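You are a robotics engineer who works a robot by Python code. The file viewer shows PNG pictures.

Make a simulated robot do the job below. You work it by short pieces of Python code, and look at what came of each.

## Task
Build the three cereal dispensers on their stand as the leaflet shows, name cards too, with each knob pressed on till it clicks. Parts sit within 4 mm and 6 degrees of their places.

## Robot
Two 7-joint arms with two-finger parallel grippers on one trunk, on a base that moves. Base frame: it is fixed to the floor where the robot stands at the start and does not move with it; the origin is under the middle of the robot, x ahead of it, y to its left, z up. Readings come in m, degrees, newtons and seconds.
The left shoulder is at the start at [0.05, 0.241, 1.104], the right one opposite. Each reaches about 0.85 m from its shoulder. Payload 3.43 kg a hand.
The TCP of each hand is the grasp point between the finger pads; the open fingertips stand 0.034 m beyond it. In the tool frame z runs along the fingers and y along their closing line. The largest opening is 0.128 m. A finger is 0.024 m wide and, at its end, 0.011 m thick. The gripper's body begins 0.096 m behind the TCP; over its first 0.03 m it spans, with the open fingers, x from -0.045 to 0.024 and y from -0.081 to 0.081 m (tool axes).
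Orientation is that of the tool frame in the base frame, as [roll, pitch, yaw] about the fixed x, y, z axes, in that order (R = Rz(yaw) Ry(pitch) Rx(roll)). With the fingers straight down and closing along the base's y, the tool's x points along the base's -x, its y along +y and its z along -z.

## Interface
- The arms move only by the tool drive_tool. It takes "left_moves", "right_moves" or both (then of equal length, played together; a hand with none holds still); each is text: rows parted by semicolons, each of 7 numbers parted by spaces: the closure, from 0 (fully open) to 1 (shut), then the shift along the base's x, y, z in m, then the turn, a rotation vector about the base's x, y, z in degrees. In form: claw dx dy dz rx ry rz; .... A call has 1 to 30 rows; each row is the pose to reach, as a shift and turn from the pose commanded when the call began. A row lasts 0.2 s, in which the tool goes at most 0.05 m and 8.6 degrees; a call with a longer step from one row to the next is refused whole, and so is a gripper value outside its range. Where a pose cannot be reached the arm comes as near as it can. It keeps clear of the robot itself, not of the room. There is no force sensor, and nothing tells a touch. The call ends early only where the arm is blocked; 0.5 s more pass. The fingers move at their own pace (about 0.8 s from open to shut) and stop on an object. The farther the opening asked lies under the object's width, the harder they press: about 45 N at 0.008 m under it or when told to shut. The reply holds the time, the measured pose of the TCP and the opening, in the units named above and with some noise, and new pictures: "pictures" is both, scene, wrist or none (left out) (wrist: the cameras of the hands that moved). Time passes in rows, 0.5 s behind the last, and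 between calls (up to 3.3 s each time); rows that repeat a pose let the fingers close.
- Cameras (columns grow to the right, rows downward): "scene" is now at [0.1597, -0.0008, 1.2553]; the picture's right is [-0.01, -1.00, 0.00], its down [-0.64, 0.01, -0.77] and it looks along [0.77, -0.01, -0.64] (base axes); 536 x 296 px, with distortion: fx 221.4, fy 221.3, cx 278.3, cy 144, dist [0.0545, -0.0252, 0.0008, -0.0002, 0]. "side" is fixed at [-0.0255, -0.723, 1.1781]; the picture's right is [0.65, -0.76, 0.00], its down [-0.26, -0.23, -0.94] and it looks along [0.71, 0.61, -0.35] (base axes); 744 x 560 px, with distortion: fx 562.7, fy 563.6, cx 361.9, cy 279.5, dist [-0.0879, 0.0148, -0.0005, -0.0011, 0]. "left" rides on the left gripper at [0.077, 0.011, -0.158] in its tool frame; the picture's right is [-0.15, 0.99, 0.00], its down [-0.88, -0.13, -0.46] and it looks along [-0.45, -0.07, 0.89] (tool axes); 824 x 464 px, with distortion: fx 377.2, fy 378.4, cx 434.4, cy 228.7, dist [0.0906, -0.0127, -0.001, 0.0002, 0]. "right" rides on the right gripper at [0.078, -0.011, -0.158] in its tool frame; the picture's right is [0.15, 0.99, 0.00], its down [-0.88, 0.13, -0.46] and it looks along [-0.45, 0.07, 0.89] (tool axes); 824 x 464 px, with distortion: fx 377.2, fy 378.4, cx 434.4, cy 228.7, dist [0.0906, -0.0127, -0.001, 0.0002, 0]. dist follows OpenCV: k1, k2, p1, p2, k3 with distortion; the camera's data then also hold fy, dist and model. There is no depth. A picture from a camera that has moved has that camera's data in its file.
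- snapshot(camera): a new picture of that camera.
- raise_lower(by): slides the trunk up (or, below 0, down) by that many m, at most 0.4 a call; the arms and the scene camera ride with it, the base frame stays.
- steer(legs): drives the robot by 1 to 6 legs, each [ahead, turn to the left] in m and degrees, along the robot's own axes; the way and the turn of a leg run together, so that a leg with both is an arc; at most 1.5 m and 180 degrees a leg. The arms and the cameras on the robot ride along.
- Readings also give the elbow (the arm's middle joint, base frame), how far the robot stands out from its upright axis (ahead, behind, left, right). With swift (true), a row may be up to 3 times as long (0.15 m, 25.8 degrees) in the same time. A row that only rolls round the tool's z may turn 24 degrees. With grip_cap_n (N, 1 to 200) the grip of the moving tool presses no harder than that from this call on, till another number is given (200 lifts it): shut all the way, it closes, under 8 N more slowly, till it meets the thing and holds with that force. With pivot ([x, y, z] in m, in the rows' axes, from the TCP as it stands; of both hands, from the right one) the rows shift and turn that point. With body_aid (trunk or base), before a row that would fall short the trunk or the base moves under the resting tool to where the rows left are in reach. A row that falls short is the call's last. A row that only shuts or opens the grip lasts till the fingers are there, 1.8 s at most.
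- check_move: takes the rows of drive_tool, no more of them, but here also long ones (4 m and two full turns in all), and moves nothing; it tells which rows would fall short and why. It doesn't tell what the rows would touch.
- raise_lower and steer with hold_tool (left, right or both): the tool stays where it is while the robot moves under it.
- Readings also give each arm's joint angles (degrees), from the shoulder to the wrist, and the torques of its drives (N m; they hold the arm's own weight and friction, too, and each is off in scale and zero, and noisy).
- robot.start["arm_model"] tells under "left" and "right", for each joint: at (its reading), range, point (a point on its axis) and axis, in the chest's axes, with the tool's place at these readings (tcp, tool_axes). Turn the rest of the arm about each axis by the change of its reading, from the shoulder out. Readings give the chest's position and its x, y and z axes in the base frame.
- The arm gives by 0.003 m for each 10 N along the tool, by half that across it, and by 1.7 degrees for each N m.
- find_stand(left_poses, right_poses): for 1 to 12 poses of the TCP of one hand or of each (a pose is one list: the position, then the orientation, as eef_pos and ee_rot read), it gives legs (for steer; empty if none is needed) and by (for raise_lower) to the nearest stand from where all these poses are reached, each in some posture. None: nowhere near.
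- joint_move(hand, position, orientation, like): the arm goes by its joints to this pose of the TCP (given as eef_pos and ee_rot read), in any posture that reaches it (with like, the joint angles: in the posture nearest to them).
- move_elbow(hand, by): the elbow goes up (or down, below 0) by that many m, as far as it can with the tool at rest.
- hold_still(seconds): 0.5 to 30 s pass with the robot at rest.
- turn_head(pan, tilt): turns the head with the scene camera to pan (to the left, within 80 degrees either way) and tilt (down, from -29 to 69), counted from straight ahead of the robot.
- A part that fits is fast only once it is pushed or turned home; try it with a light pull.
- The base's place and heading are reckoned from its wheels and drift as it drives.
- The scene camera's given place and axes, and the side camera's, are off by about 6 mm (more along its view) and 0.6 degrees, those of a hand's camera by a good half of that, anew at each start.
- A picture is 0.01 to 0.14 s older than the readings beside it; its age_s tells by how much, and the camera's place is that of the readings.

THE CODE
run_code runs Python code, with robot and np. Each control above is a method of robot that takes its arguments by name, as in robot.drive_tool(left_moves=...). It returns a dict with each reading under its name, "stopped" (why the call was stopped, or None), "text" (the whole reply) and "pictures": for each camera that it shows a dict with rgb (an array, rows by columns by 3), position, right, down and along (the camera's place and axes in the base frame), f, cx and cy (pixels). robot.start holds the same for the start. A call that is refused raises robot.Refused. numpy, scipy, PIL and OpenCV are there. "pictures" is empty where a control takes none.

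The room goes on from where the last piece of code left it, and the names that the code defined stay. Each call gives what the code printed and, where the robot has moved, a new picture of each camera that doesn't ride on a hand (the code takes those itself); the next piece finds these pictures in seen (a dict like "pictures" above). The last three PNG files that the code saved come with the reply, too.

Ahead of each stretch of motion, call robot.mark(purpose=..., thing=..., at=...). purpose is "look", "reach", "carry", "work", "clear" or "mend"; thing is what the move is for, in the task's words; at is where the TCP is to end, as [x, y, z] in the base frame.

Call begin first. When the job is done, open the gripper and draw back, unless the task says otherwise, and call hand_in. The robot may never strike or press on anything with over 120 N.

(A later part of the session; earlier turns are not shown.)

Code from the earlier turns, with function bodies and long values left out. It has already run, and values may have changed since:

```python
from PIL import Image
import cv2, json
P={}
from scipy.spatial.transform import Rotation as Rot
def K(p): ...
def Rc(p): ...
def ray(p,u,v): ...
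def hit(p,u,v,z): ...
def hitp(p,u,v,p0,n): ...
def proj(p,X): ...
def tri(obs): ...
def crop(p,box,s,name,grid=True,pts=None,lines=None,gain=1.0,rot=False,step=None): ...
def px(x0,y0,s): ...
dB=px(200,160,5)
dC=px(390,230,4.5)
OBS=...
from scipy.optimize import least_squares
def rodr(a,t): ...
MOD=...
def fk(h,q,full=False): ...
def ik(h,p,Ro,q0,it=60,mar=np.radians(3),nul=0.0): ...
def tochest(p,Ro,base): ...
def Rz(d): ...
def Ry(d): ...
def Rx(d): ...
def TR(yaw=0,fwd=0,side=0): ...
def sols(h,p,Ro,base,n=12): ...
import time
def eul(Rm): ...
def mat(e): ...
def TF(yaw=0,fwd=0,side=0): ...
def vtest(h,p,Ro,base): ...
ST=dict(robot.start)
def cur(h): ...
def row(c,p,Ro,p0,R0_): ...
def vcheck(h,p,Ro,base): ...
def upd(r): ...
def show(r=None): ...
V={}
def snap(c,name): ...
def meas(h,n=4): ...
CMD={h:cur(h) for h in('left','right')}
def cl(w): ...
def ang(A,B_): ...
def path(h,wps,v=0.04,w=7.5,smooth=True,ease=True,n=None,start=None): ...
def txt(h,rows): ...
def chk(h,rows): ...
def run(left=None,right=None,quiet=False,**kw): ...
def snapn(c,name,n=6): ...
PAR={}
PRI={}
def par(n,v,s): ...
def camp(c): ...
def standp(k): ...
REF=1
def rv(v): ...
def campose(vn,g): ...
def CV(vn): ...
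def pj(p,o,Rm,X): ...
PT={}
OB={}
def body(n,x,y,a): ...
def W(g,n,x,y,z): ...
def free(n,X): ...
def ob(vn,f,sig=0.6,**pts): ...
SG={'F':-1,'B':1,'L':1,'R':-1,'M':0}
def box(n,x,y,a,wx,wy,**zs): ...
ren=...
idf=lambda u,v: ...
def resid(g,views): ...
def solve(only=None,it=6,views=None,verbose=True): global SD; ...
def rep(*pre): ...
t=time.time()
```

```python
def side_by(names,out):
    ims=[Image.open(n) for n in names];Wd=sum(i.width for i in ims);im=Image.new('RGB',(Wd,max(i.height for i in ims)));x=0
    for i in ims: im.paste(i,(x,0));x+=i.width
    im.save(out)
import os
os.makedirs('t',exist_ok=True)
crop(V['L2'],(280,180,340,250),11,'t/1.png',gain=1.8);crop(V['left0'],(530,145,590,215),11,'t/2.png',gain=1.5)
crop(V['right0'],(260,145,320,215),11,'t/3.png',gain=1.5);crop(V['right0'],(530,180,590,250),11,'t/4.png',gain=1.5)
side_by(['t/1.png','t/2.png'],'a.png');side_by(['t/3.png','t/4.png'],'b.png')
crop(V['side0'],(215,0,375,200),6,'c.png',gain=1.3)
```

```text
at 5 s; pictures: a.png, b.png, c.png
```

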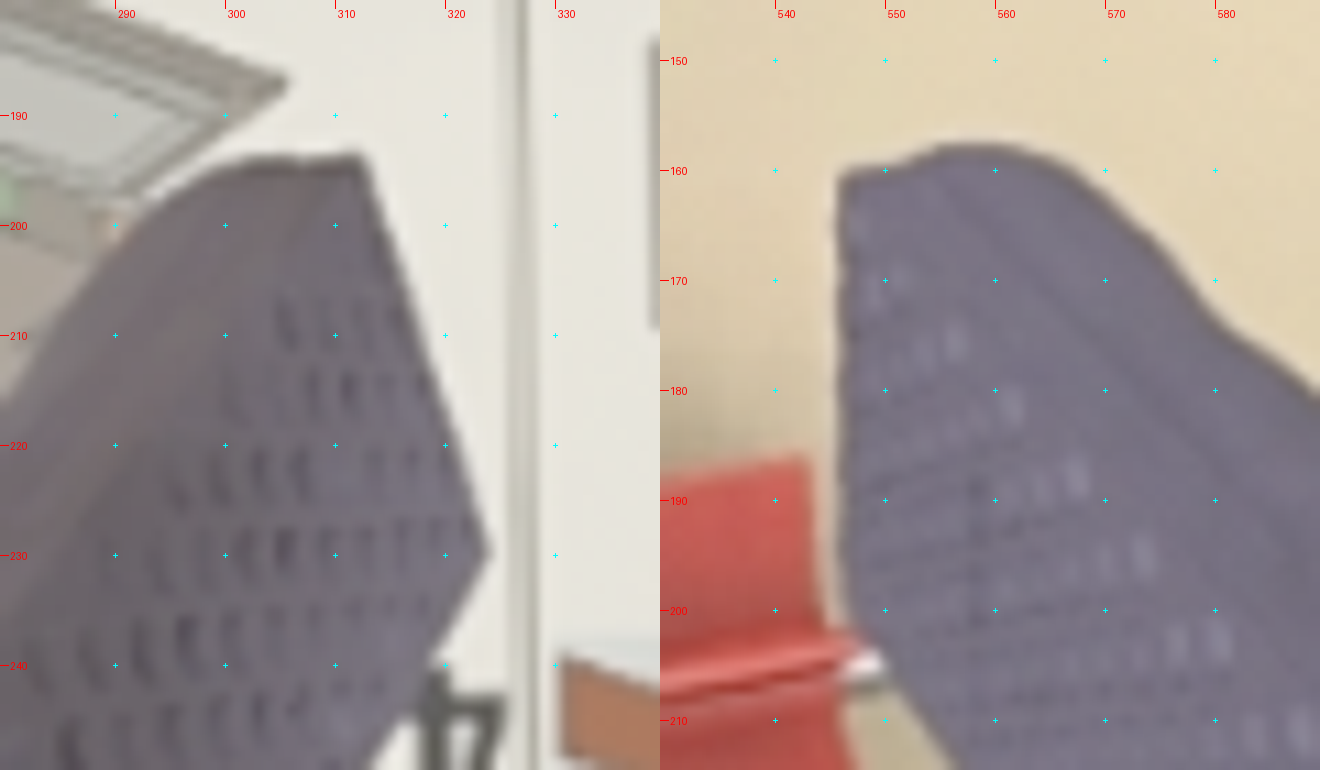

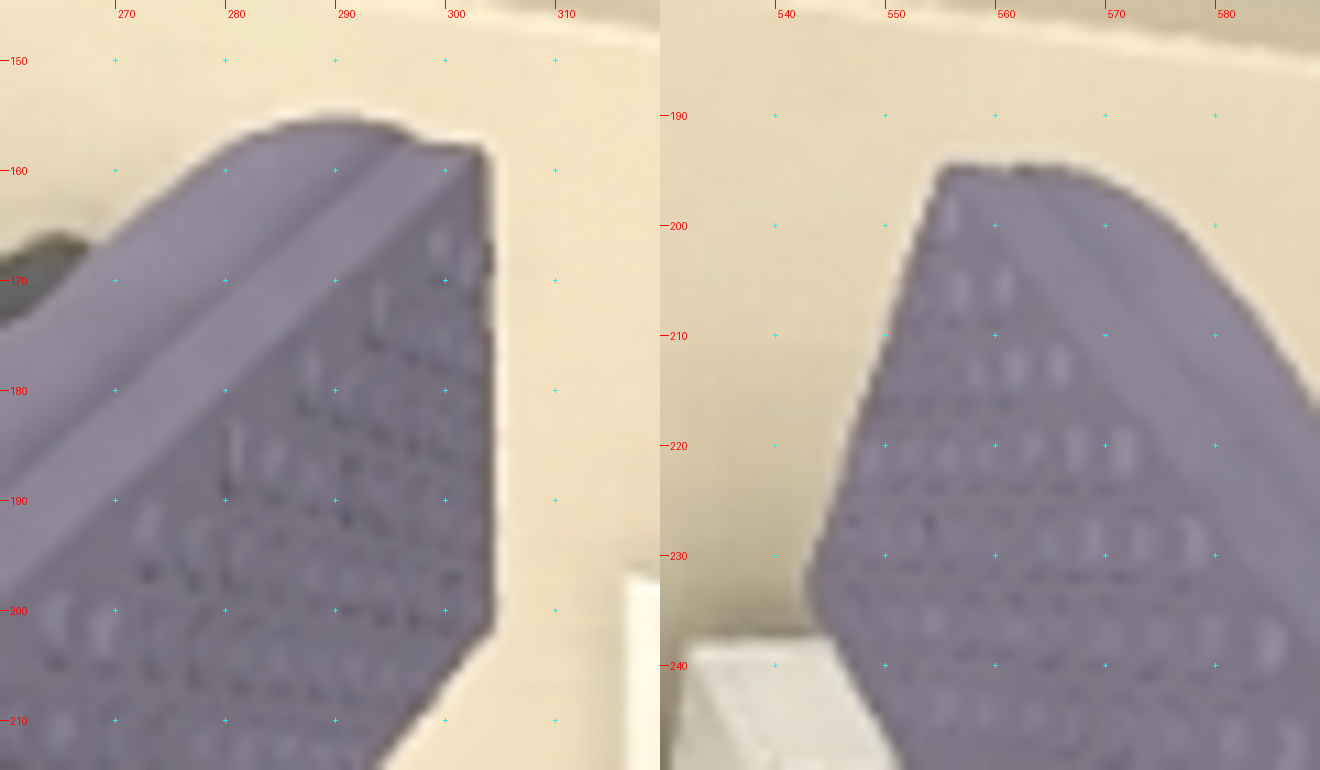

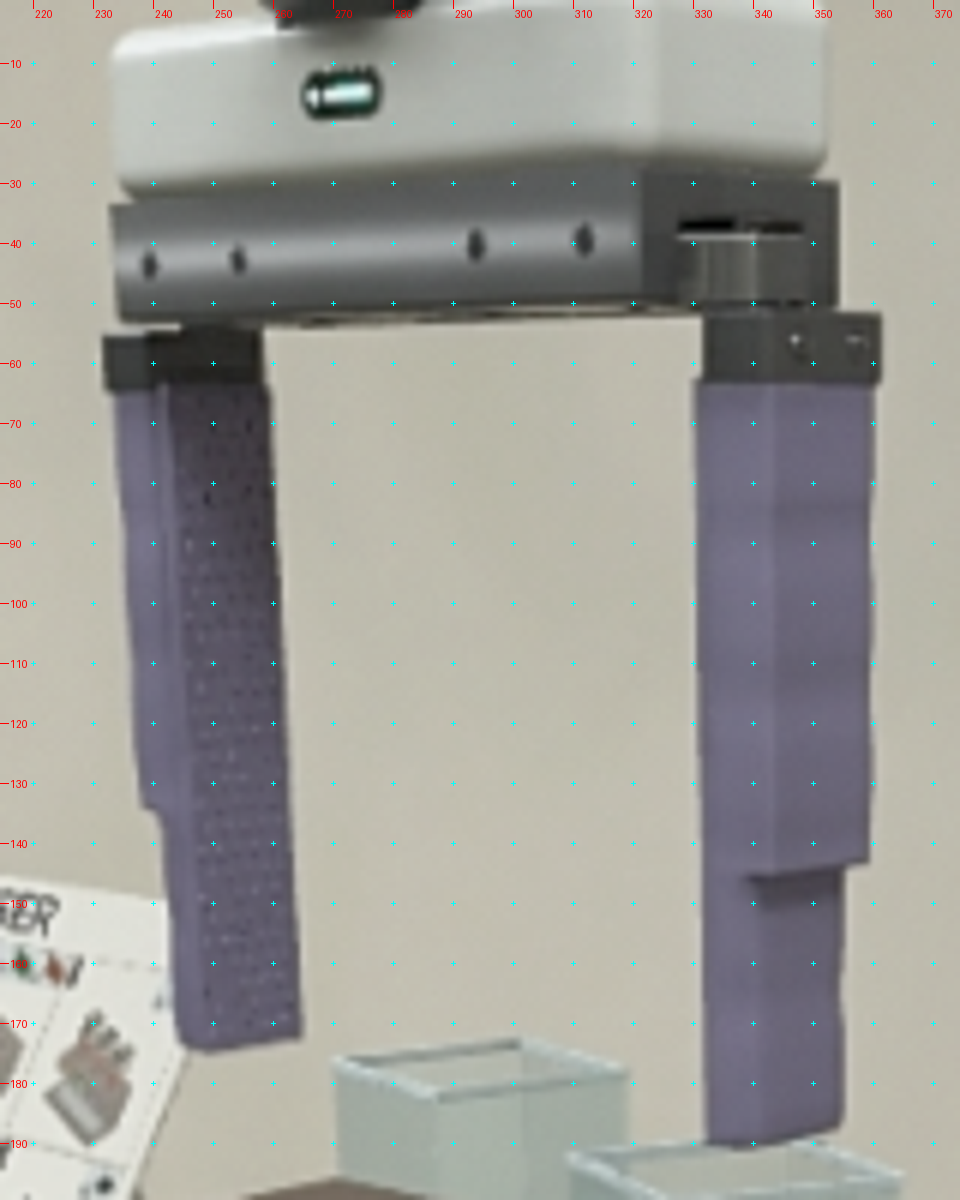

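```python
def toolcam(c,vns):
    os_=[];Rs=[]
    for vn in vns:
        st=V[vn]['st'];p0=np.array(st[c+'_eef_pos']);Ro=mat(st[c+'_ee_rot'])
        os_.append(Ro.T@(V[vn]['position']-p0));Rs.append(Ro.T@Rc(V[vn]).T)
    print(c,np.array(os_))
    Rm=Rot.from_matrix(Rs).mean().as_matrix()
    return dict(V[vns[0]],position=np.mean(os_,0),right=Rm[:,0],down=Rm[:,1],along=Rm[:,2],stand=REF)
V['TL']=toolcam('left',['left0','L1','L2']);V['TR']=toolcam('right',['right0','R1'])
par('fx',0.012,0.0006);par('fy',0.064,0.0006);par('fz',0.034,0.0006)
for a,sa in(('p',1),('m',-1)):
    for b,sb in(('p',1),('m',-1)):
        PT[f'f{a}{b}']=lambda g,sa=sa,sb=sb:(sa*g['fx'],sb*g['fy'],g['fz'])
OB['TL']={'fpm':(312.6,193.6,.5),'fmm':(324.2,229.8,.5),'fpp':(545.6,160.3,.5),'fmp':(545.9,200,.8)}
OB['TR']={'fpm':(303.9,157.9,.5),'fmm':(304.5,201.6,.5),'fpp':(555.0,194.4,.5),'fmp':(542.5,233.2,.6)}
solve()
rep('left','right','scene','side','b0','st','tray','H1','H2','H3','or','gr','pu','hop1','hop2','hop3','lid1','lid3')
def dims(): print({n:round(float(PAR[n]*1e3),1) for n in PAR if '.' not in n})
dims();print(resid(PAR,['TL','TR']))
for k in['rack_FR','rack_FL','knob1','knob2','knob3','W1_long','W2_long','W3_long','lid2k']:print(k,np.array(PT[k](PAR)))
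```

```text
left [[ 0.078   0.0114 -0.1584]
 [ 0.0789  0.0122 -0.1586]
 [ 0.0773  0.0105 -0.1588]]
right [[ 0.0774 -0.0116 -0.1579]
 [ 0.0769 -0.0103 -0.1585]]
scene0 rms 0.57 []
side0 rms 0.72 []
right0 rms 0.48 []
left0 rms 0.73 [('H3_FRt', [-2.1, 0.1])]
L1 rms 0.71 [('H1_BLt', [1.8, 0.5])]
R1 rms 0.61 []
S2 rms 0.64 []
TL rms 0.51 []
TR rms 0.50 []
left .t0=1.51(0.35) .r0=-0.29(0.11) .t1=-0.66(0.54) .r1=0.31(0.08) .t2=-7.36(1.65) .r2=0.09(0.08)
right .t0=2.17(0.38) .r0=0.07(0.12) .t1=-1.75(0.53) .r1=-0.04(0.09) .t2=7.45(1.57) .r2=-0.04(0.08)
scene .t0=-3.27(1.28) .r0=0.44(0.13) .t1=6.43(1.53) .r1=0.24(0.12) .t2=6.72(1.58) .r2=0.26(0.08)
side .t0=0.29(1.94) .r0=-0.04(0.08) .t1=1.33(1.92) .r1=0.03(0.10) .t2=-1.88(2.18) .r2=-0.22(0.07)
b0 .x=-0.17(0.86) .y=0.47(0.86) .a=-0.07(0.09)
st .x=801.22(0.82) .y=161.35(0.52) .a=0.19(0.09)
tray .x=681.16(1.12) .y=-218.23(0.90) .a=0.31(0.14)
H1 .x=606.40(0.93) .y=458.27(0.81) .a=74.06(0.24)
H2 .x=587.10(0.96) .y=-56.46(0.71) .a=10.01(0.51)
H3 .x=733.33(1.54) .y=-478.34(1.36) .a=-10.37(0.43)
or .x=568.31(1.35) .y=-369.67(1.14) .a=0.51(0.58)
gr .x=613.27(1.36) .y=-369.33(1.14) .a=0.23(0.61)
pu .x=658.14(1.40) .y=-369.30(1.16) .a=0.21(0.67)
hop1 .x=1082.41(2.70) .y=489.59(2.15) .a=-13.88(0.78)
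hop2 .x=987.76(1.86) .y=231.19(1.12) .a=-22.27(0.64)
hop3 .x=868.19(2.06) .y=-433.53(1.42) .a=14.42(0.46)
lid1 .x=613.13(0.91) .y=103.53(0.54) .a=1.09(0.18)
lid3 .x=1046.95(1.80) .y=-401.07(1.55) .a=-6.94(0.29)
{'zs': 879.1, 'pitch': 135.3, 'hh': 25.3, 'xf': -74.5, 'xb': 90.1, 'hw': 209.9, 'zf': 834.3, 'sx': -87.7, 'sxb': 70.0, 'sy': 198.1, 'sz': 729.7, 'bx': -98.1, 'by': 209.1, 'bz': 726.5, 'rx': -81.7, 'ry': 185.2, 'rz': 734.6, 'cx0': -88.6, 'cx1': -76.7, 'cl': 45.0, 'cz1': 848.3, 'cz0': 834.0, 'lw': 53.3, 'lz': 730.7, 'lk': 752.0, 'Hw': 37.2, 'Hd': 37.5, 'Hz': 823.6, 'Hb': 749.7, 'tl': 179.1, 'tw': 59.5, 'tz': 739.0, 'pw': 52.8, 'pz': 887.5, 'cw': 40.0, 'cz': 764.3, 'cp': 45.0, 'fx': 11.6, 'fy': 64.5, 'fz': 33.9}
[ 0.4219 -0.4334  0.8399  0.2757 -0.7796 -0.0872 -0.5312 -0.119  -0.3601  0.4505 -0.3696 -0.7508  0.5936 -0.1109  0.2694  0.7145]
rack_FR [ 0.5481 -0.4297  0.7216]
rack_FL [ 0.5479 -0.3103  0.7209]
knob1 [ 0.9425 -0.1149  0.7425]
knob2 [ 0.9139 -0.1822  0.7426]
knob3 [ 0.5267 -0.4937  0.7435]
W1_long [0.5343 0.5621 0.7475]
W2_long [0.5801 0.1991 0.7469]
W3_long [1.0297 0.0259 0.7465]
lid2k [ 1.0758 -0.1724  0.7517]
at 5 s; pictures: none, as the robot has not moved
```

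```python
robot.mark(purpose='look',thing='drip tray and stand',at=list(map(float,CMD['right'][0])))
r=upd(robot.turn_head(pan=-25,tilt=48))
snapn('scene','S3')
def sp(x,y,z): return np.array(W(PAR,'st',x,y,z))
def rect(n,x0,x1,y0,y1,z): return [W(PAR,n,*q,z) for q in[(x0,y0),(x1,y0),(x1,y1),(x0,y1),(x0,y0)]]
crop(CV('D1'),(205,235,415,335),7.5,'a.png',gain=1.8,lines=[rect('st',-0.0817,0.048,-0.1852,0.1852,0.7346)],grid=False)
st=V['side0']['st'];p0=np.array(st['right_eef_pos']);Ro=mat(st['right_ee_rot'])
for u,v in[(320.7,28),(322,49),(232.5,33.5),(234,52.5)]: print(Ro.T@(hitp(CV('side0'),u,v,p0+Ro@[0.02,0,0],Ro[:,0])-p0))
print(Ro.T@(hitp(CV('side0'),354,30,p0+Ro@[0.0,-0.066,0],Ro[:,1])-p0))
rows=path('right',[([0.675,-0.277,0.93],TR(0),cl(0.034))])
print(len(rows),chk('right',rows))
rows2=path('right',[([0.681,-0.277,0.76],TR(0),cl(0.034)),([0.68,-0.25,0.88],TR(0)),([0.59,0.17,0.88],TR(-90)),([0.59,0.17,0.79],TR(-90)),([0.66,0.16,0.78],TR(-90)),([0.705,0.16,0.775],Ry(-35)@TR(-90))],start=rows[-1])
print(len(rows2),chk('right',rows+rows2))
```

```text
[ 0.02   -0.0598 -0.1141]
[ 0.02  -0.061 -0.096]
[ 0.02    0.0712 -0.1153]
[ 0.02    0.0705 -0.0962]
[-0.0185 -0.066  -0.1141]
9 every row is in reach
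40 right hand would fall short: row 20, 21, 22, 23, 24, 25, 26, 27, 28, 29, 30 (row 20: joint 1, 2 at its end (1 is at the shoulder); short by 0.011 m and 2.0 degrees; another posture of the arm reaches the last pose; with body_aid the robot looks for a place from which the rows are in reach)
at 6 s; pictures: scene, side, S3.png, a.png
```

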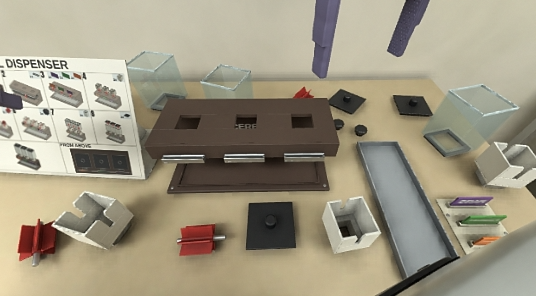

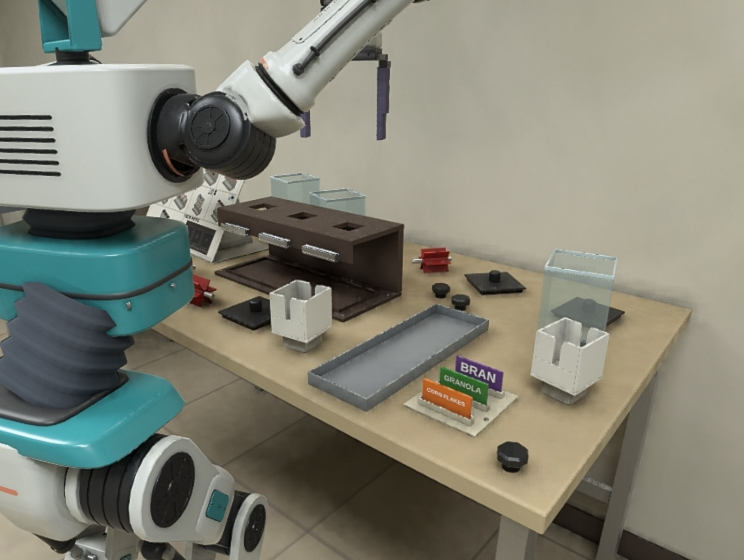

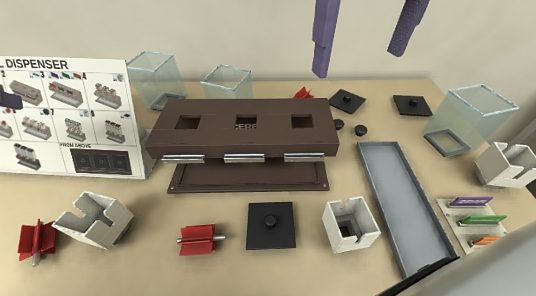

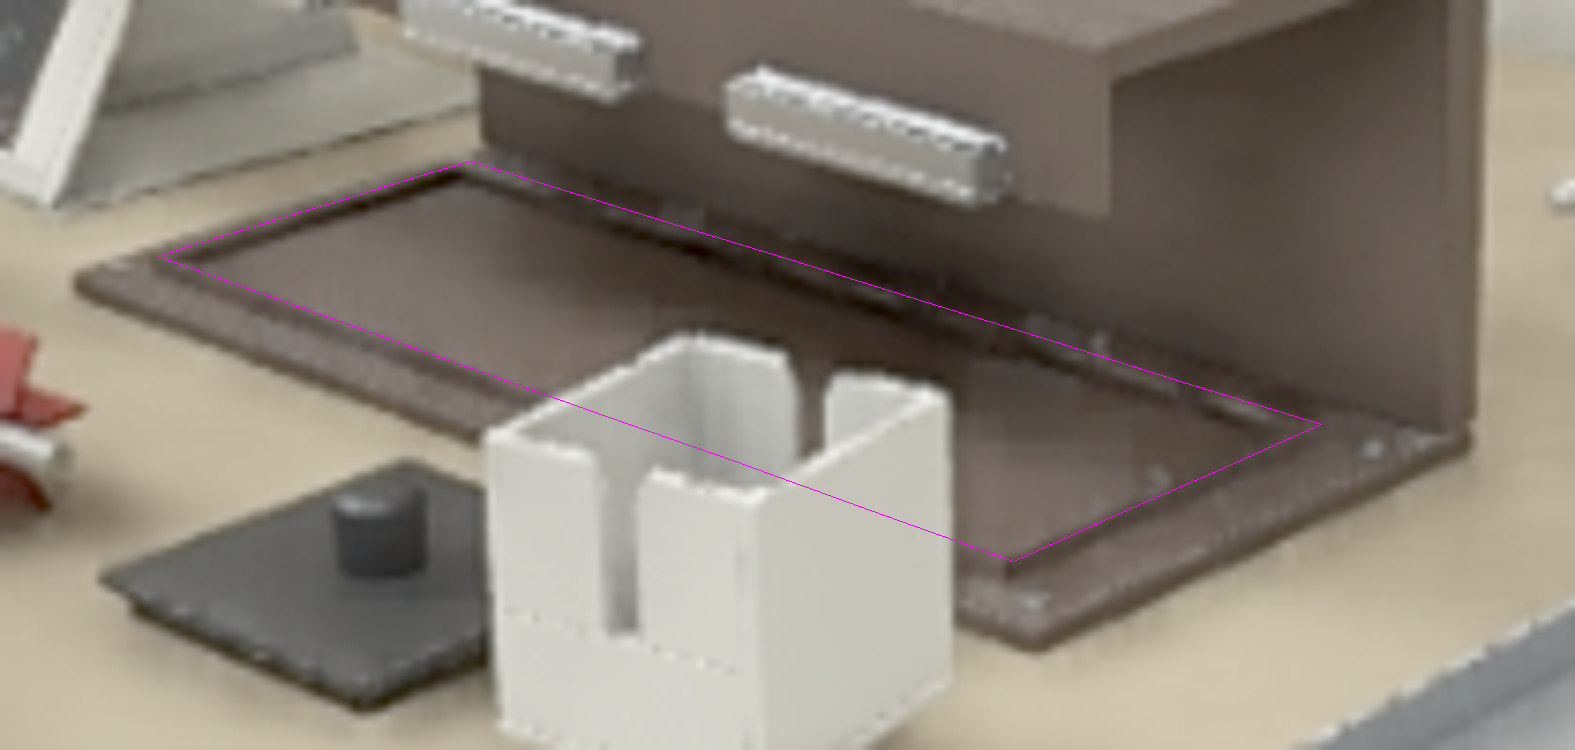

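```python
def base_now():
    x,y,a=ST['robot x, y, heading'];return (ST['chest position'][0],ST['chest position'][1],a,ST['chest position'][2])
def follow(h,rows,q0,base=None,pr=4):
    base=base or base_now();q=np.radians(q0);m=MOD[h];worst=999
    for i,(c,p,Ro) in enumerate(rows):
        q,e=ik(h,*tochest(p,Ro,base),q,nul=0.03,it=40)
        mg=np.degrees(np.minimum(q-m['lim'][:,0],m['lim'][:,1]-q));worst=min(worst,mg.min())
        if pr and (i%pr==0 or i==len(rows)-1 or e>1e-3): print(i,p.round(3),np.degrees(q).round(),'e %.3f'%e,fk(h,q,True)[2][3].round(2))
    return np.degrees(q),worst
for s in sols('right',[0.675,-0.277,0.96],TR(0),base_now(),30):print(s)
```

```text
(20, array([ 52., 120., -46., 124., 110., -87.,  35.]), array([-0.05, -0.52,  0.1 ]))
(20, array([ 61., 116., -51., 124., 107., -93.,  37.]), array([-0.05, -0.53,  0.07]))
(20, array([  54.,  119.,  -47.,  124.,  -71.,   89., -144.]), array([-0.05, -0.52,  0.09]))
(20, array([  49.,  121.,  -45.,  124.,  -69.,   86., -145.]), array([-0.05, -0.51,  0.11]))
(20, array([  48.,  122.,  -45.,  124.,  -69.,   85., -145.]), array([-0.05, -0.51,  0.11]))
(15, array([  76.,  112.,  -60.,  124.,  104., -100.,   39.]), array([-0.04, -0.54,  0.03]))
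(13, array([135., -10., 105., 124.,  53.,  63., 106.]), array([ 0.27, -0.21,  0.22]))
(12, array([130., -11., 102., 124.,  57.,  68., 103.]), array([ 0.29, -0.2 ,  0.2 ]))
(11, array([124., -12.,  96., 124.,  61.,  74.,  99.]), array([ 0.31, -0.19,  0.17]))
(11, array([ 106.,  -12.,   83.,  124., -109.,  -90.,  -88.]), array([ 0.34, -0.19,  0.09]))
(11, array([104., -12.,  82., 124.,  72.,  91.,  91.]), array([ 0.35, -0.2 ,  0.08]))
(10, array([108., -13.,  84., 124.,  70.,  88.,  92.]), array([ 0.34, -0.19,  0.1 ]))
(10, array([116., -13.,  90., 124.,  66.,  81.,  95.]), array([ 0.33, -0.19,  0.13]))
(10, array([120., -13.,  93., 124.,  64.,  77.,  97.]), array([ 0.32, -0.19,  0.15]))
at 6 s; pictures: none, as the robot has not moved
```

```python
st0=(cl(0.034),np.array([0.675,-0.277,0.96]),TR(0))
rows2=path('right',[([0.681,-0.277,0.76],TR(0),cl(0.034)),([0.68,-0.277,0.94],TR(0)),([0.59,0.19,0.94],TR(-90)),([0.59,0.19,0.83],TR(-90)),([0.66,0.16,0.78],Ry(-8)@TR(-90)),([0.71,0.16,0.775],Ry(-35)@TR(-90))],start=st0)
follow('right',rows2,[76,112,-60,124,-76,100,-141],pr=3)
for n,p in[('or',[0.561,-0.37,0.78]),('pu',[0.651,-0.37,0.78]),('or up',[0.561,-0.37,0.9]),('L',[0.71,0.296,0.9]),('R',[0.71,0.026,0.9])]:
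    for nm,Ro in(('TR',TR(0)),('TF',TF(0))):
        ss=[s for s in sols('right',p,Ro,base_now(),30) if s[1][5]>0 and s[1][2]<0 and s[1][0]>30]
        print(n,nm,[(s[0],s[1].tolist()) for s in ss[:2]])
```

```text
0 [ 0.676 -0.277  0.929] [  71.  114.  -63.  126.  -79.   92. -141.] e 0.000 [-0.05 -0.53  0.04]
3 [ 0.679 -0.277  0.807] [  57.  110.  -78.  125.  -92.   68. -139.] e 0.000 [-0.02 -0.54  0.05]
6 [ 0.681 -0.277  0.761] [  48.  106.  -79.  122.  -97.   59. -137.] e 0.000 [ 0.   -0.54  0.05]
9 [ 0.681 -0.277  0.826] [  49.  113.  -68.  125.  -88.   67. -140.] e 0.000 [-0.02 -0.53  0.07]
12 [ 0.68  -0.277  0.934] [  53.  118.  -51.  125.  -74.   85. -144.] e 0.000 [-0.05 -0.52  0.09]
15 [ 0.675 -0.253  0.94 ] [  48.  117.  -45.  127.  -72.   84. -126.] e 0.000 [-0.04 -0.52  0.1 ]
18 [ 0.658 -0.166  0.94 ] [ 30. 105. -19. 135. -73.  89. -88.] e 0.000 [ 0.03 -0.54  0.07]
21 [ 0.635 -0.046  0.94 ] [-22. 128.  30. 136. -63.  68. -53.] e 0.000 [ 0.14 -0.48  0.18]
24 [0.612 0.075 0.94 ] [-50. 144.  63. 126. -65.  71. -17.] e 0.000 [ 0.26 -0.41  0.16]
25 [0.605 0.109 0.94 ] [-63. 144.  76. 124. -70.  79.  -6.] e 0.013 [ 0.29 -0.41  0.11]
26 [0.6   0.139 0.94 ] [-63. 144.  77. 123. -70.  76.  -1.] e 0.035 [ 0.29 -0.41  0.11]
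27 [0.595 0.163 0.94 ] [-63. 144.  77. 123. -71.  73.   4.] e 0.053 [ 0.29 -0.41  0.11]
28 [0.592 0.18  0.94 ] [-63. 144.  77. 123. -71.  71.  10.] e 0.065 [ 0.29 -0.41  0.11]
29 [0.59  0.189 0.94 ] [-63. 144.  77. 123. -71.  70.  15.] e 0.072 [ 0.29 -0.41  0.11]
30 [0.59  0.19  0.935] [-63. 144.  76. 123. -71.  69.  17.] e 0.073 [ 0.29 -0.41  0.11]
31 [0.59  0.19  0.907] [-63. 144.  71. 125. -74.  65.  18.] e 0.077 [ 0.29 -0.41  0.11]
32 [0.59  0.19  0.869] [-63. 144.  65. 126. -78.  59.  18.] e 0.085 [ 0.29 -0.41  0.11]
33 [0.59  0.19  0.836] [-63. 144.  59. 127. -81.  53.  18.] e 0.094 [ 0.29 -0.41  0.11]
34 [0.598 0.186 0.815] [-63. 144.  56. 128. -86.  51.  20.] e 0.098 [ 0.29 -0.41  0.11]
35 [0.624 0.173 0.795] [-63. 144.  51. 127. -90.  49.  19.] e 0.094 [ 0.29 -0.41  0.11]
36 [0.652 0.162 0.782] [-63. 144.  48. 125. -94.  48.  18.] e 0.089 [ 0.29 -0.41  0.11]
37 [0.668 0.16  0.779] [-63. 144.  47. 125. -99.  48.  21.] e 0.090 [ 0.29 -0.41  0.11]
38 [0.681 0.16  0.777] [ -63.  144.   47.  125. -105.   50.   24.] e 0.094 [ 0.29 -0.41  0.11]
39 [0.693 0.16  0.776] [ -63.  144.   46.  126. -112.   51.   28.] e 0.098 [ 0.29 -0.41  0.11]
40 [0.702 0.16  0.775] [ -63.  144.   45.  127. -118.   52.   31.] e 0.103 [ 0.29 -0.41  0.11]
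41 [0.708 0.16  0.775] [ -63.  144.   44.  129. -124.   54.   35.] e 0.109 [ 0.29 -0.41  0.1 ]
42 [0.71  0.16  0.775] [ -63.  144.   44.  129. -126.   55.   36.] e 0.112 [ 0.29 -0.41  0.1 ]
or TR [(12, [59.0, 135.0, -100.0, 130.0, -94.0, 51.0, -160.0]), (12, [56.0, 134.0, -100.0, 130.0, -94.0, 49.0, -160.0])]
or TF [(14, [32.0, 133.0, -90.0, 130.0, -86.0, 32.0, 20.0]), (12, [59.0, 135.0, -101.0, 130.0, -94.0, 51.0, 20.0])]
pu TR [(14, [60.0, 120.0, -92.0, 118.0, -89.0, 59.0, -158.0]), (14, [64.0, 120.0, -94.0, 118.0, -90.0, 60.0, -158.0])]
pu TF [(26, [64.0, 120.0, -94.0, 118.0, -91.0, 61.0, 22.0]), (26, [81.0, 121.0, -103.0, 118.0, -95.0, 69.0, 21.0])]
or up TR [(5, [102.0, 142.0, -85.0, 133.0, -89.0, 105.0, -165.0]), (3, [84.0, 144.0, -81.0, 133.0, -83.0, 91.0, -166.0])]
or up TF [(3, [84.0, 144.0, -82.0, 133.0, -83.0, 91.0, 14.0]), (3, [84.0, 144.0, -82.0, 133.0, -83.0, 91.0, 14.0])]
L TR [(24, [99.0, 1.0, -98.0, 64.0, -78.0, 87.0, -93.0]), (24, [95.0, 1.0, -92.0, 64.0, -84.0, 90.0, -93.0])]
L TF [(24, [100.0, 1.0, -100.0, 64.0, -76.0, 85.0, 86.0]), (24, [98.0, 1.0, -97.0, 64.0, -79.0, 87.0, 87.0])]
R TR [(26, [100.0, 53.0, -96.0, 117.0, -84.0, 89.0, -92.0]), (25, [98.0, 53.0, -94.0, 117.0, -84.0, 90.0, -92.0])]
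R TF [(27, [104.0, 52.0, -101.0, 117.0, -82.0, 87.0, 88.0]), (26, [100.0, 53.0, -96.0, 117.0, -84.0, 89.0, 88.0])]
at 6 s; pictures: none, as the robot has not moved
```

```python
b=base_now();B2=(b[0],b[1],b[2],b[3]+0.11)
def nat(h,p,Ro,base,n=30,k=3,wr=1):
    ss=[s for s in sols(h,p,Ro,base,n) if s[1][5]*wr>0 and s[1][1]<90 and s[1][2]<70]
    return [(s[0],s[1].astype(int).tolist(),s[2].tolist()) for s in ss[:k]]
for n,p in[('tray pre',[0.675,-0.277,0.96]),('tray',[0.681,-0.277,0.76]),('or',[0.561,-0.37,0.78]),('or up',[0.561,-0.37,0.85]),('L',[0.71,0.296,0.9]),('R',[0.71,0.026,0.9]),('H3',[0.733,-0.478,0.83]),('H2',[0.587,-0.056,0.83])]:
    for nm,Ro in(('TR',TR(0)),('TF',TF(0))):
        print(n,nm,nat('right',p,Ro,B2,k=2))
s=nat('right',[0.675,-0.277,0.96],TR(0),B2)
follow('right',rows2,s[0][1],B2,pr=3)
```

```text
tray pre TR [(9, [-48, 62, 58, 127, -101, 106, -143], [-0.04, -0.52, -0.1]), (9, [-48, 62, 58, 127, -101, 106, -143], [-0.04, -0.52, -0.1])]
tray pre TF [(8, [-47, 61, 57, 127, -102, 107, 37], [-0.04, -0.52, -0.1])]
tray TR [(19, [-47, 69, 16, 110, -117, 66, -141], [-0.01, -0.53, -0.09])]
tray TF []
or TR []
or TF []
or up TR []
or up TF [(12, [-54, 25, 60, 127, -123, 100, 2], [-0.17, -0.39, -0.17])]
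L TR [(23, [87, 0, -102, 62, -87, 78, -93], [0.36, -0.22, -0.02]), (23, [87, 0, -100, 62, -88, 79, -93], [0.36, -0.22, -0.02])]
L TF [(24, [81, 1, -90, 62, -98, 85, 86], [0.36, -0.23, -0.05]), (23, [87, 0, -102, 62, -87, 78, 87], [0.36, -0.22, -0.02])]
R TR [(29, [90, 51, -105, 115, -96, 76, -91], [0.26, -0.47, -0.0]), (29, [80, 52, -93, 115, -100, 83, -92], [0.25, -0.47, -0.04])]
R TF [(29, [82, 52, -96, 115, -99, 81, 88], [0.25, -0.47, -0.03]), (25, [68, 52, -79, 115, -105, 90, 86], [0.24, -0.47, -0.07])]
H3 TR [(4, [-25, 51, 47, 79, -127, 97, 168], [-0.01, -0.49, -0.17])]
H3 TF [(26, [-40, 60, 45, 79, -112, 86, -6], [-0.03, -0.52, -0.12])]
H2 TR [(6, [44, 67, -78, 138, -125, 83, -83], [0.15, -0.52, -0.1]), (6, [39, 66, -73, 138, -126, 85, -85], [0.14, -0.52, -0.11])]
H2 TF [(6, [64, 67, -101, 138, -123, 76, 102], [0.18, -0.52, -0.06]), (6, [45, 67, -79, 138, -125, 83, 97], [0.15, -0.52, -0.1])]
0 [ 0.676 -0.277  0.929] [ -49.   60.   53.  126. -106.  101. -144.] e 0.000 [-0.05 -0.52 -0.1 ]
3 [ 0.679 -0.277  0.807] [ -47.   61.   29.  117. -118.   80. -145.] e 0.000 [-0.04 -0.52 -0.11]
6 [ 0.681 -0.277  0.761] [ -45.   67.   16.  111. -118.   68. -142.] e 0.000 [-0.02 -0.53 -0.1 ]
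9 [ 0.681 -0.277  0.826] [ -50.   62.   33.  118. -115.   82. -144.] e 0.000 [-0.04 -0.52 -0.1 ]
12 [ 0.68  -0.277  0.934] [ -47.   61.   53.  126. -105.  102. -144.] e 0.000 [-0.04 -0.52 -0.1 ]
15 [ 0.675 -0.253  0.94 ] [ -46.   63.   50.  129. -104.  102. -126.] e 0.000 [-0.03 -0.52 -0.1 ]
18 [ 0.658 -0.166  0.94 ] [ -35.   78.   31.  137. -100.   94.  -87.] e 0.000 [ 0.03 -0.55 -0.05]
21 [ 0.635 -0.046  0.94 ] [-44. 129.  28. 138. -87.  55. -41.] e 0.000 [ 0.2  -0.48  0.13]
24 [0.612 0.075 0.94 ] [-63. 144.  54. 129. -85.  60. -10.] e 0.013 [ 0.29 -0.41  0.11]
25 [0.605 0.109 0.94 ] [-63. 144.  55. 129. -84.  58.  -5.] e 0.037 [ 0.29 -0.41  0.11]
26 [0.6   0.139 0.94 ] [-63. 144.  57. 128. -83.  56.   0.] e 0.059 [ 0.29 -0.41  0.11]
27 [0.595 0.163 0.94 ] [-63. 144.  57. 128. -82.  54.   6.] e 0.076 [ 0.29 -0.41  0.11]
28 [0.592 0.18  0.94 ] [-63. 144.  58. 128. -82.  53.  11.] e 0.089 [ 0.29 -0.41  0.11]
29 [0.59  0.189 0.94 ] [-63. 144.  58. 127. -82.  52.  16.] e 0.095 [ 0.29 -0.41  0.11]
30 [0.59  0.19  0.935] [-63. 144.  57. 128. -83.  51.  19.] e 0.098 [ 0.29 -0.41  0.11]
31 [0.59  0.19  0.907] [-63. 144.  53. 128. -86.  47.  19.] e 0.108 [ 0.29 -0.41  0.11]
32 [0.59  0.19  0.869] [-63. 144.  47. 129. -90.  42.  20.] e 0.124 [ 0.29 -0.41  0.11]
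33 [0.59  0.19  0.836] [-63. 144.  42. 129. -93.  37.  20.] e 0.140 [ 0.29 -0.41  0.1 ]
34 [0.598 0.186 0.815] [-63. 144.  39. 129. -97.  35.  21.] e 0.149 [ 0.29 -0.41  0.1 ]
35 [0.624 0.173 0.795] [ -63.  144.   36.  127. -102.   33.   23.] e 0.149 [ 0.29 -0.41  0.1 ]
36 [0.652 0.162 0.782] [ -63.  144.   33.  127. -110.   33.   27.] e 0.148 [ 0.29 -0.41  0.1 ]
37 [0.668 0.16  0.779] [ -63.  144.   32.  127. -118.   34.   32.] e 0.151 [ 0.29 -0.41  0.1 ]
38 [0.681 0.16  0.777] [ -63.  144.   31.  128. -126.   35.   39.] e 0.155 [ 0.29 -0.41  0.1 ]
39 [0.693 0.16  0.776] [ -63.  144.   31.  128. -133.   37.   43.] e 0.159 [ 0.29 -0.42  0.1 ]
40 [0.702 0.16  0.775] [ -63.  144.   30.  129. -138.   38.   46.] e 0.165 [ 0.29 -0.42  0.1 ]
41 [0.708 0.16  0.775] [ -63.  144.   29.  129. -144.   41.   49.] e 0.171 [ 0.29 -0.42  0.1 ]
42 [0.71  0.16  0.775] [ -63.  144.   28.  130. -146.   42.   51.] e 0.174 [ 0.29 -0.42  0.1 ]
at 6 s; pictures: none, as the robot has not moved
```

```python
def wfk(h,q,base=None):
    x,y,a,z=base or base_now();p,Ro,pts,_=fk(h,np.radians(q),True);A=Rz(a);o=np.array([x,y,z])
    return A@p+o,A@Ro,pts@A.T+o
def ikj(h,p,Ro,q0,fix=0,base=None):
    """IK with joint `fix` held at q0's value"""
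    base=base or base_now();pc,Rcc=tochest(p,Ro,base);m=MOD[h];q0=np.radians(q0)
    def f(q):
        pp,RR=fk(h,q);return np.r_[pp-pc,0.25*cv2.Rodrigues(RR@Rcc.T)[0].ravel(),0.02*(q[fix]-q0[fix])]
    s=least_squares(f,np.clip(q0,m['lim'][:,0]+.02,m['lim'][:,1]-.02),bounds=(m['lim'][:,0]+.01,m['lim'][:,1]-.01));return np.degrees(s.x),np.linalg.norm(s.fun[:6])
def jline(h,qa,qb,n=9):
    for t in np.linspace(0,1,n):
        p,Ro,pts=wfk(h,np.array(qa)*(1-t)+np.array(qb)*t);print('%.2f'%t,p.round(3),'z',Ro[:,2].round(2),'x',Ro[:,0].round(2),'elb',pts[3].round(2))
qn=ST['right_joint angles'];print(wfk('right',qn)[0],cur('right')[0])
for j1 in(80,95,110):
    print(j1,[ (np.round(q).tolist(),round(e,4)) for q,e in[ikj('right',[0.675,-0.277,z],TR(0),[j1,112,-70,124,-80,100,-141]) for z in(0.93,0.76)]])
q1,e=ikj('right',[0.675,-0.277,0.93],TR(0),[92,112,-70,124,-80,100,-141])
jline('right',qn,q1)
q2,e=ikj('right',[0.60,0.19,0.95],TR(-90),[100,20,-95,110,-80,100,0]);print(q2,e)
jline('right',q1,q2)
```

```text
[ 0.7184 -0.0361  1.1022] [ 0.718  -0.0375  1.1028]
80 [([80.0, 112.0, -70.0, 126.0, -80.0, 97.0, -141.0], np.float64(0.0)), ([80.0, 108.0, -105.0, 123.0, -101.0, 68.0, -138.0], np.float64(0.0))]
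95 [([95.0, 111.0, -81.0, 126.0, -83.0, 102.0, -140.0], np.float64(0.0)), ([95.0, 109.0, -116.0, 123.0, -104.0, 73.0, -139.0], np.float64(0.0))]
110 [([110.0, 110.0, -92.0, 126.0, -86.0, 108.0, -139.0], np.float64(0.0)), ([110.0, 113.0, -127.0, 123.0, -106.0, 79.0, -141.0], np.float64(0.0))]
0.00 [ 0.718 -0.036  1.102] z [ 0.  0. -1.] x [-0.91 -0.41 -0.  ] elb [ 0.57 -0.3   1.31]
0.12 [ 0.733 -0.111  1.109] z [ 0.08 -0.06 -0.99] x [-0.96 -0.27 -0.06] elb [ 0.53 -0.33  1.31]
0.25 [ 0.732 -0.18   1.107] z [ 0.11 -0.1  -0.99] x [-0.99 -0.13 -0.1 ] elb [ 0.49 -0.36  1.3 ]
0.38 [ 0.721 -0.238  1.091] z [ 0.11 -0.12 -0.99] x [-0.99 -0.01 -0.11] elb [ 0.46 -0.39  1.28]
0.50 [ 0.707 -0.279  1.064] z [ 0.09 -0.1  -0.99] x [-0.99  0.07 -0.1 ] elb [ 0.44 -0.42  1.25]
0.62 [ 0.692 -0.301  1.029] z [ 0.06 -0.07 -1.  ] x [-0.99  0.11 -0.07] elb [ 0.42 -0.43  1.21]
0.75 [ 0.682 -0.306  0.992] z [ 0.04 -0.04 -1.  ] x [-0.99  0.11 -0.04] elb [ 0.42 -0.44  1.17]
0.88 [ 0.676 -0.296  0.958] z [ 0.01 -0.01 -1.  ] x [-1.    0.07 -0.01] elb [ 0.42 -0.45  1.14]
1.00 [ 0.675 -0.277  0.93 ] z [ 0.  0. -1.] x [-1.  0. -0.] elb [ 0.44 -0.45  1.1 ]
[100.0071  18.4504 -85.3663 106.5414 -78.6439  94.6947  23.4468] 9.053669186497159e-08
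0.00 [ 0.675 -0.277  0.93 ] z [ 0.  0. -1.] x [-1.  0. -0.] elb [ 0.44 -0.45  1.1 ]
0.12 [ 0.706 -0.222  0.933] z [ 0.    0.02 -1.  ] x [-0.98  0.19 -0.  ] elb [ 0.5  -0.44  1.11]
0.25 [ 0.727 -0.162  0.937] z [ 0.    0.04 -1.  ] x [-0.93  0.38  0.01] elb [ 0.56 -0.41  1.11]
0.38 [ 0.735 -0.098  0.942] z [ 0.    0.05 -1.  ] x [-0.83  0.55  0.03] elb [ 0.61 -0.37  1.11]
0.50 [ 0.732 -0.033  0.947] z [-0.01  0.05 -1.  ] x [-0.71  0.7   0.04] elb [ 0.65 -0.33  1.12]
0.62 [0.716 0.03  0.95 ] z [-0.01  0.05 -1.  ] x [-0.56  0.83  0.05] elb [ 0.68 -0.27  1.13]
0.75 [0.688 0.09  0.953] z [-0.01  0.04 -1.  ] x [-0.39  0.92  0.04] elb [ 0.7  -0.22  1.14]
0.88 [0.649 0.144 0.953] z [-0.01  0.02 -1.  ] x [-0.2   0.98  0.02] elb [ 0.71 -0.15  1.15]
1.00 [0.6  0.19 0.95] z [-0.  0. -1.] x [0. 1. 0.] elb [ 0.7  -0.09  1.16]
at 6 s; pictures: none, as the robot has not moved
```

```python
def jmove(h,p,Ro,like):
    r=upd(robot.joint_move(hand=h,position=list(map(float,p)),orientation=list(map(float,eul(Ro))),like=list(map(float,like))))
    CMD[h]=(np.array(p,float),Ro);pm,Rm=cur(h)
    print(h,'stopped',r['stopped'],'at',pm,'err',np.round((pm-p)*1e3,1),np.round(np.degrees(Rot.from_matrix(Rm@Ro.T).as_rotvec()),1),'w',r[h+'_grip_width'],'q',r[h+'_joint angles'],'t',r['clock'],'chest',r['chest position'])
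    return r
robot.mark(purpose='reach',thing='drip tray',at=[0.681,-0.277,0.76])
jmove('right',[0.675,-0.277,0.93],TR(0),[100,111,-85,126,-84,104,-140])
snapn('right','R2');snapn('scene','S4')
crop(CV('R2'),(230,0,600,340),3.8,'a.png',gain=1.1,pts=[PT[k](PAR) for k in PT if k.startswith(('tray','pu_','gr_','H3','hop3','knob'))])
```

```text
right stopped None at [ 0.6752 -0.2771  0.9291] err [ 0.2 -0.1 -0.9] [-0.2 -0.1 -0. ] w 0.1278 q [91.0, 110.7, -76.5, 125.7, -82.0, 102.0, -139.6] t 10.2 chest [0.2538, 0.0563, 1.0983]
at 10 s; pictures: scene, side, R2.png, S4.png, a.png
```

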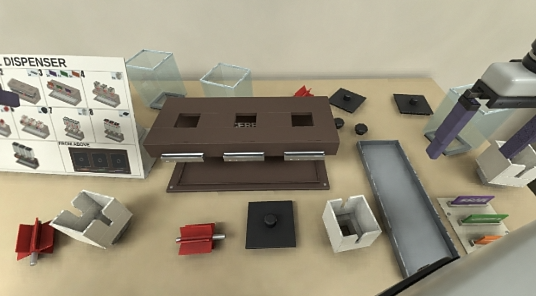

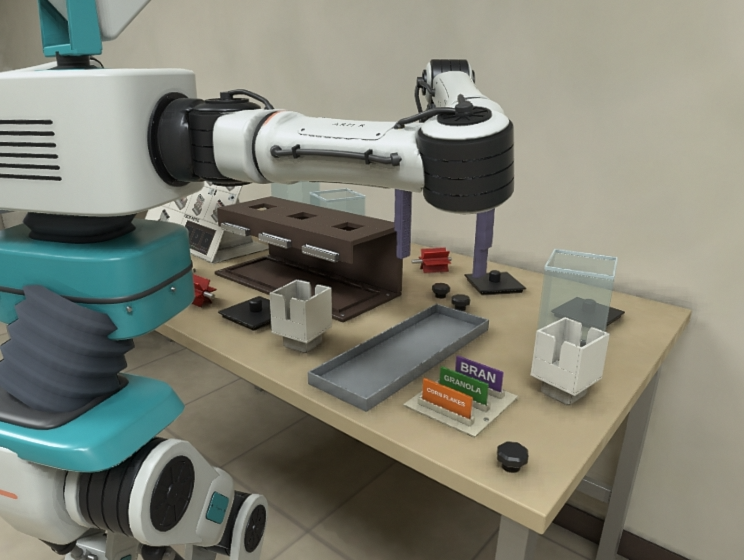

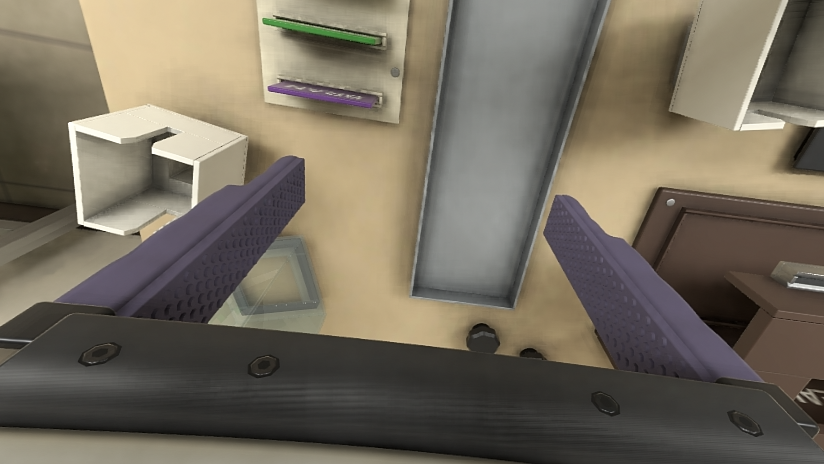

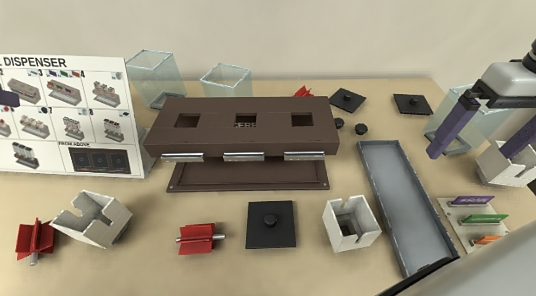

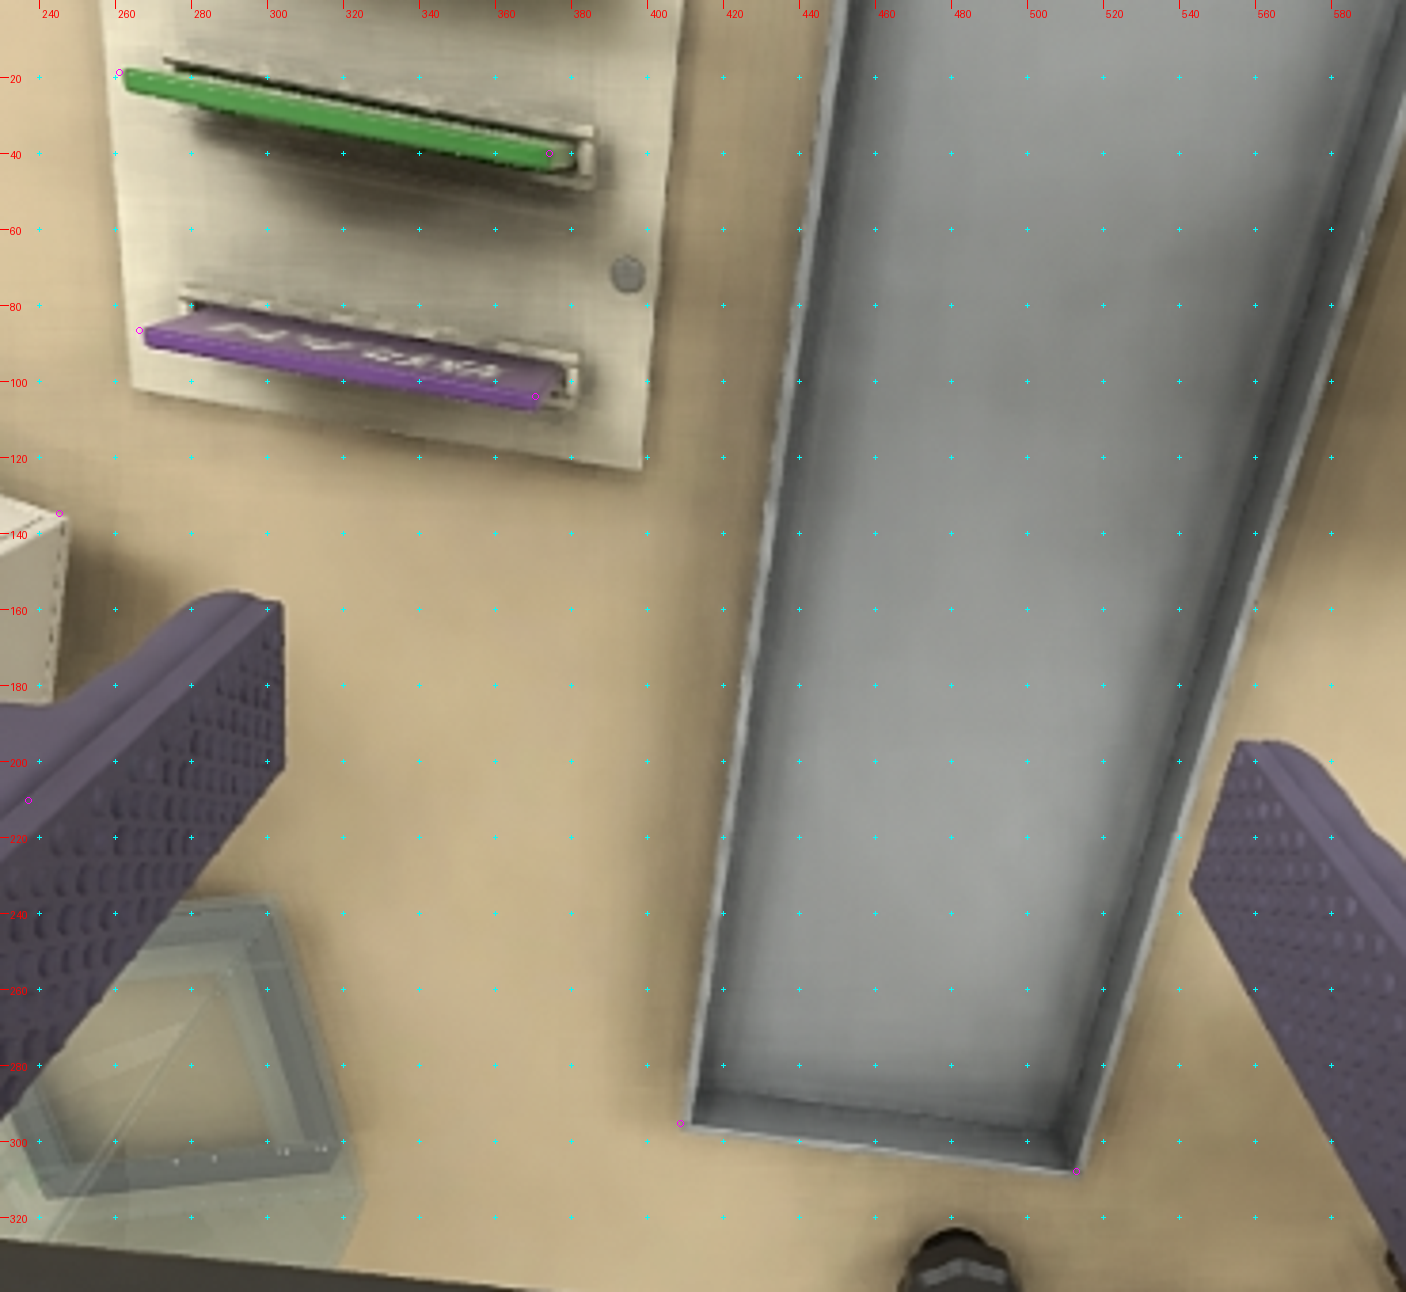

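```python
crop(CV('R2'),(55,90,265,245),6.5,'a.png',gain=0.9,pts=[PT[k](PAR) for k in PT if k.startswith(('H3'))])
crop(CV('R2'),(640,0,824,330),4.5,'b.png',gain=1.3,pts=[PT[k](PAR) for k in PT if k.startswith(('H2','screw','rim','cR','fas','st_top','baseR','lid1'))])
crop(CV('R2'),(450,310,560,370),9,'c.png',gain=2)
```

```text
at 10 s; pictures: a.png, b.png, c.png
```

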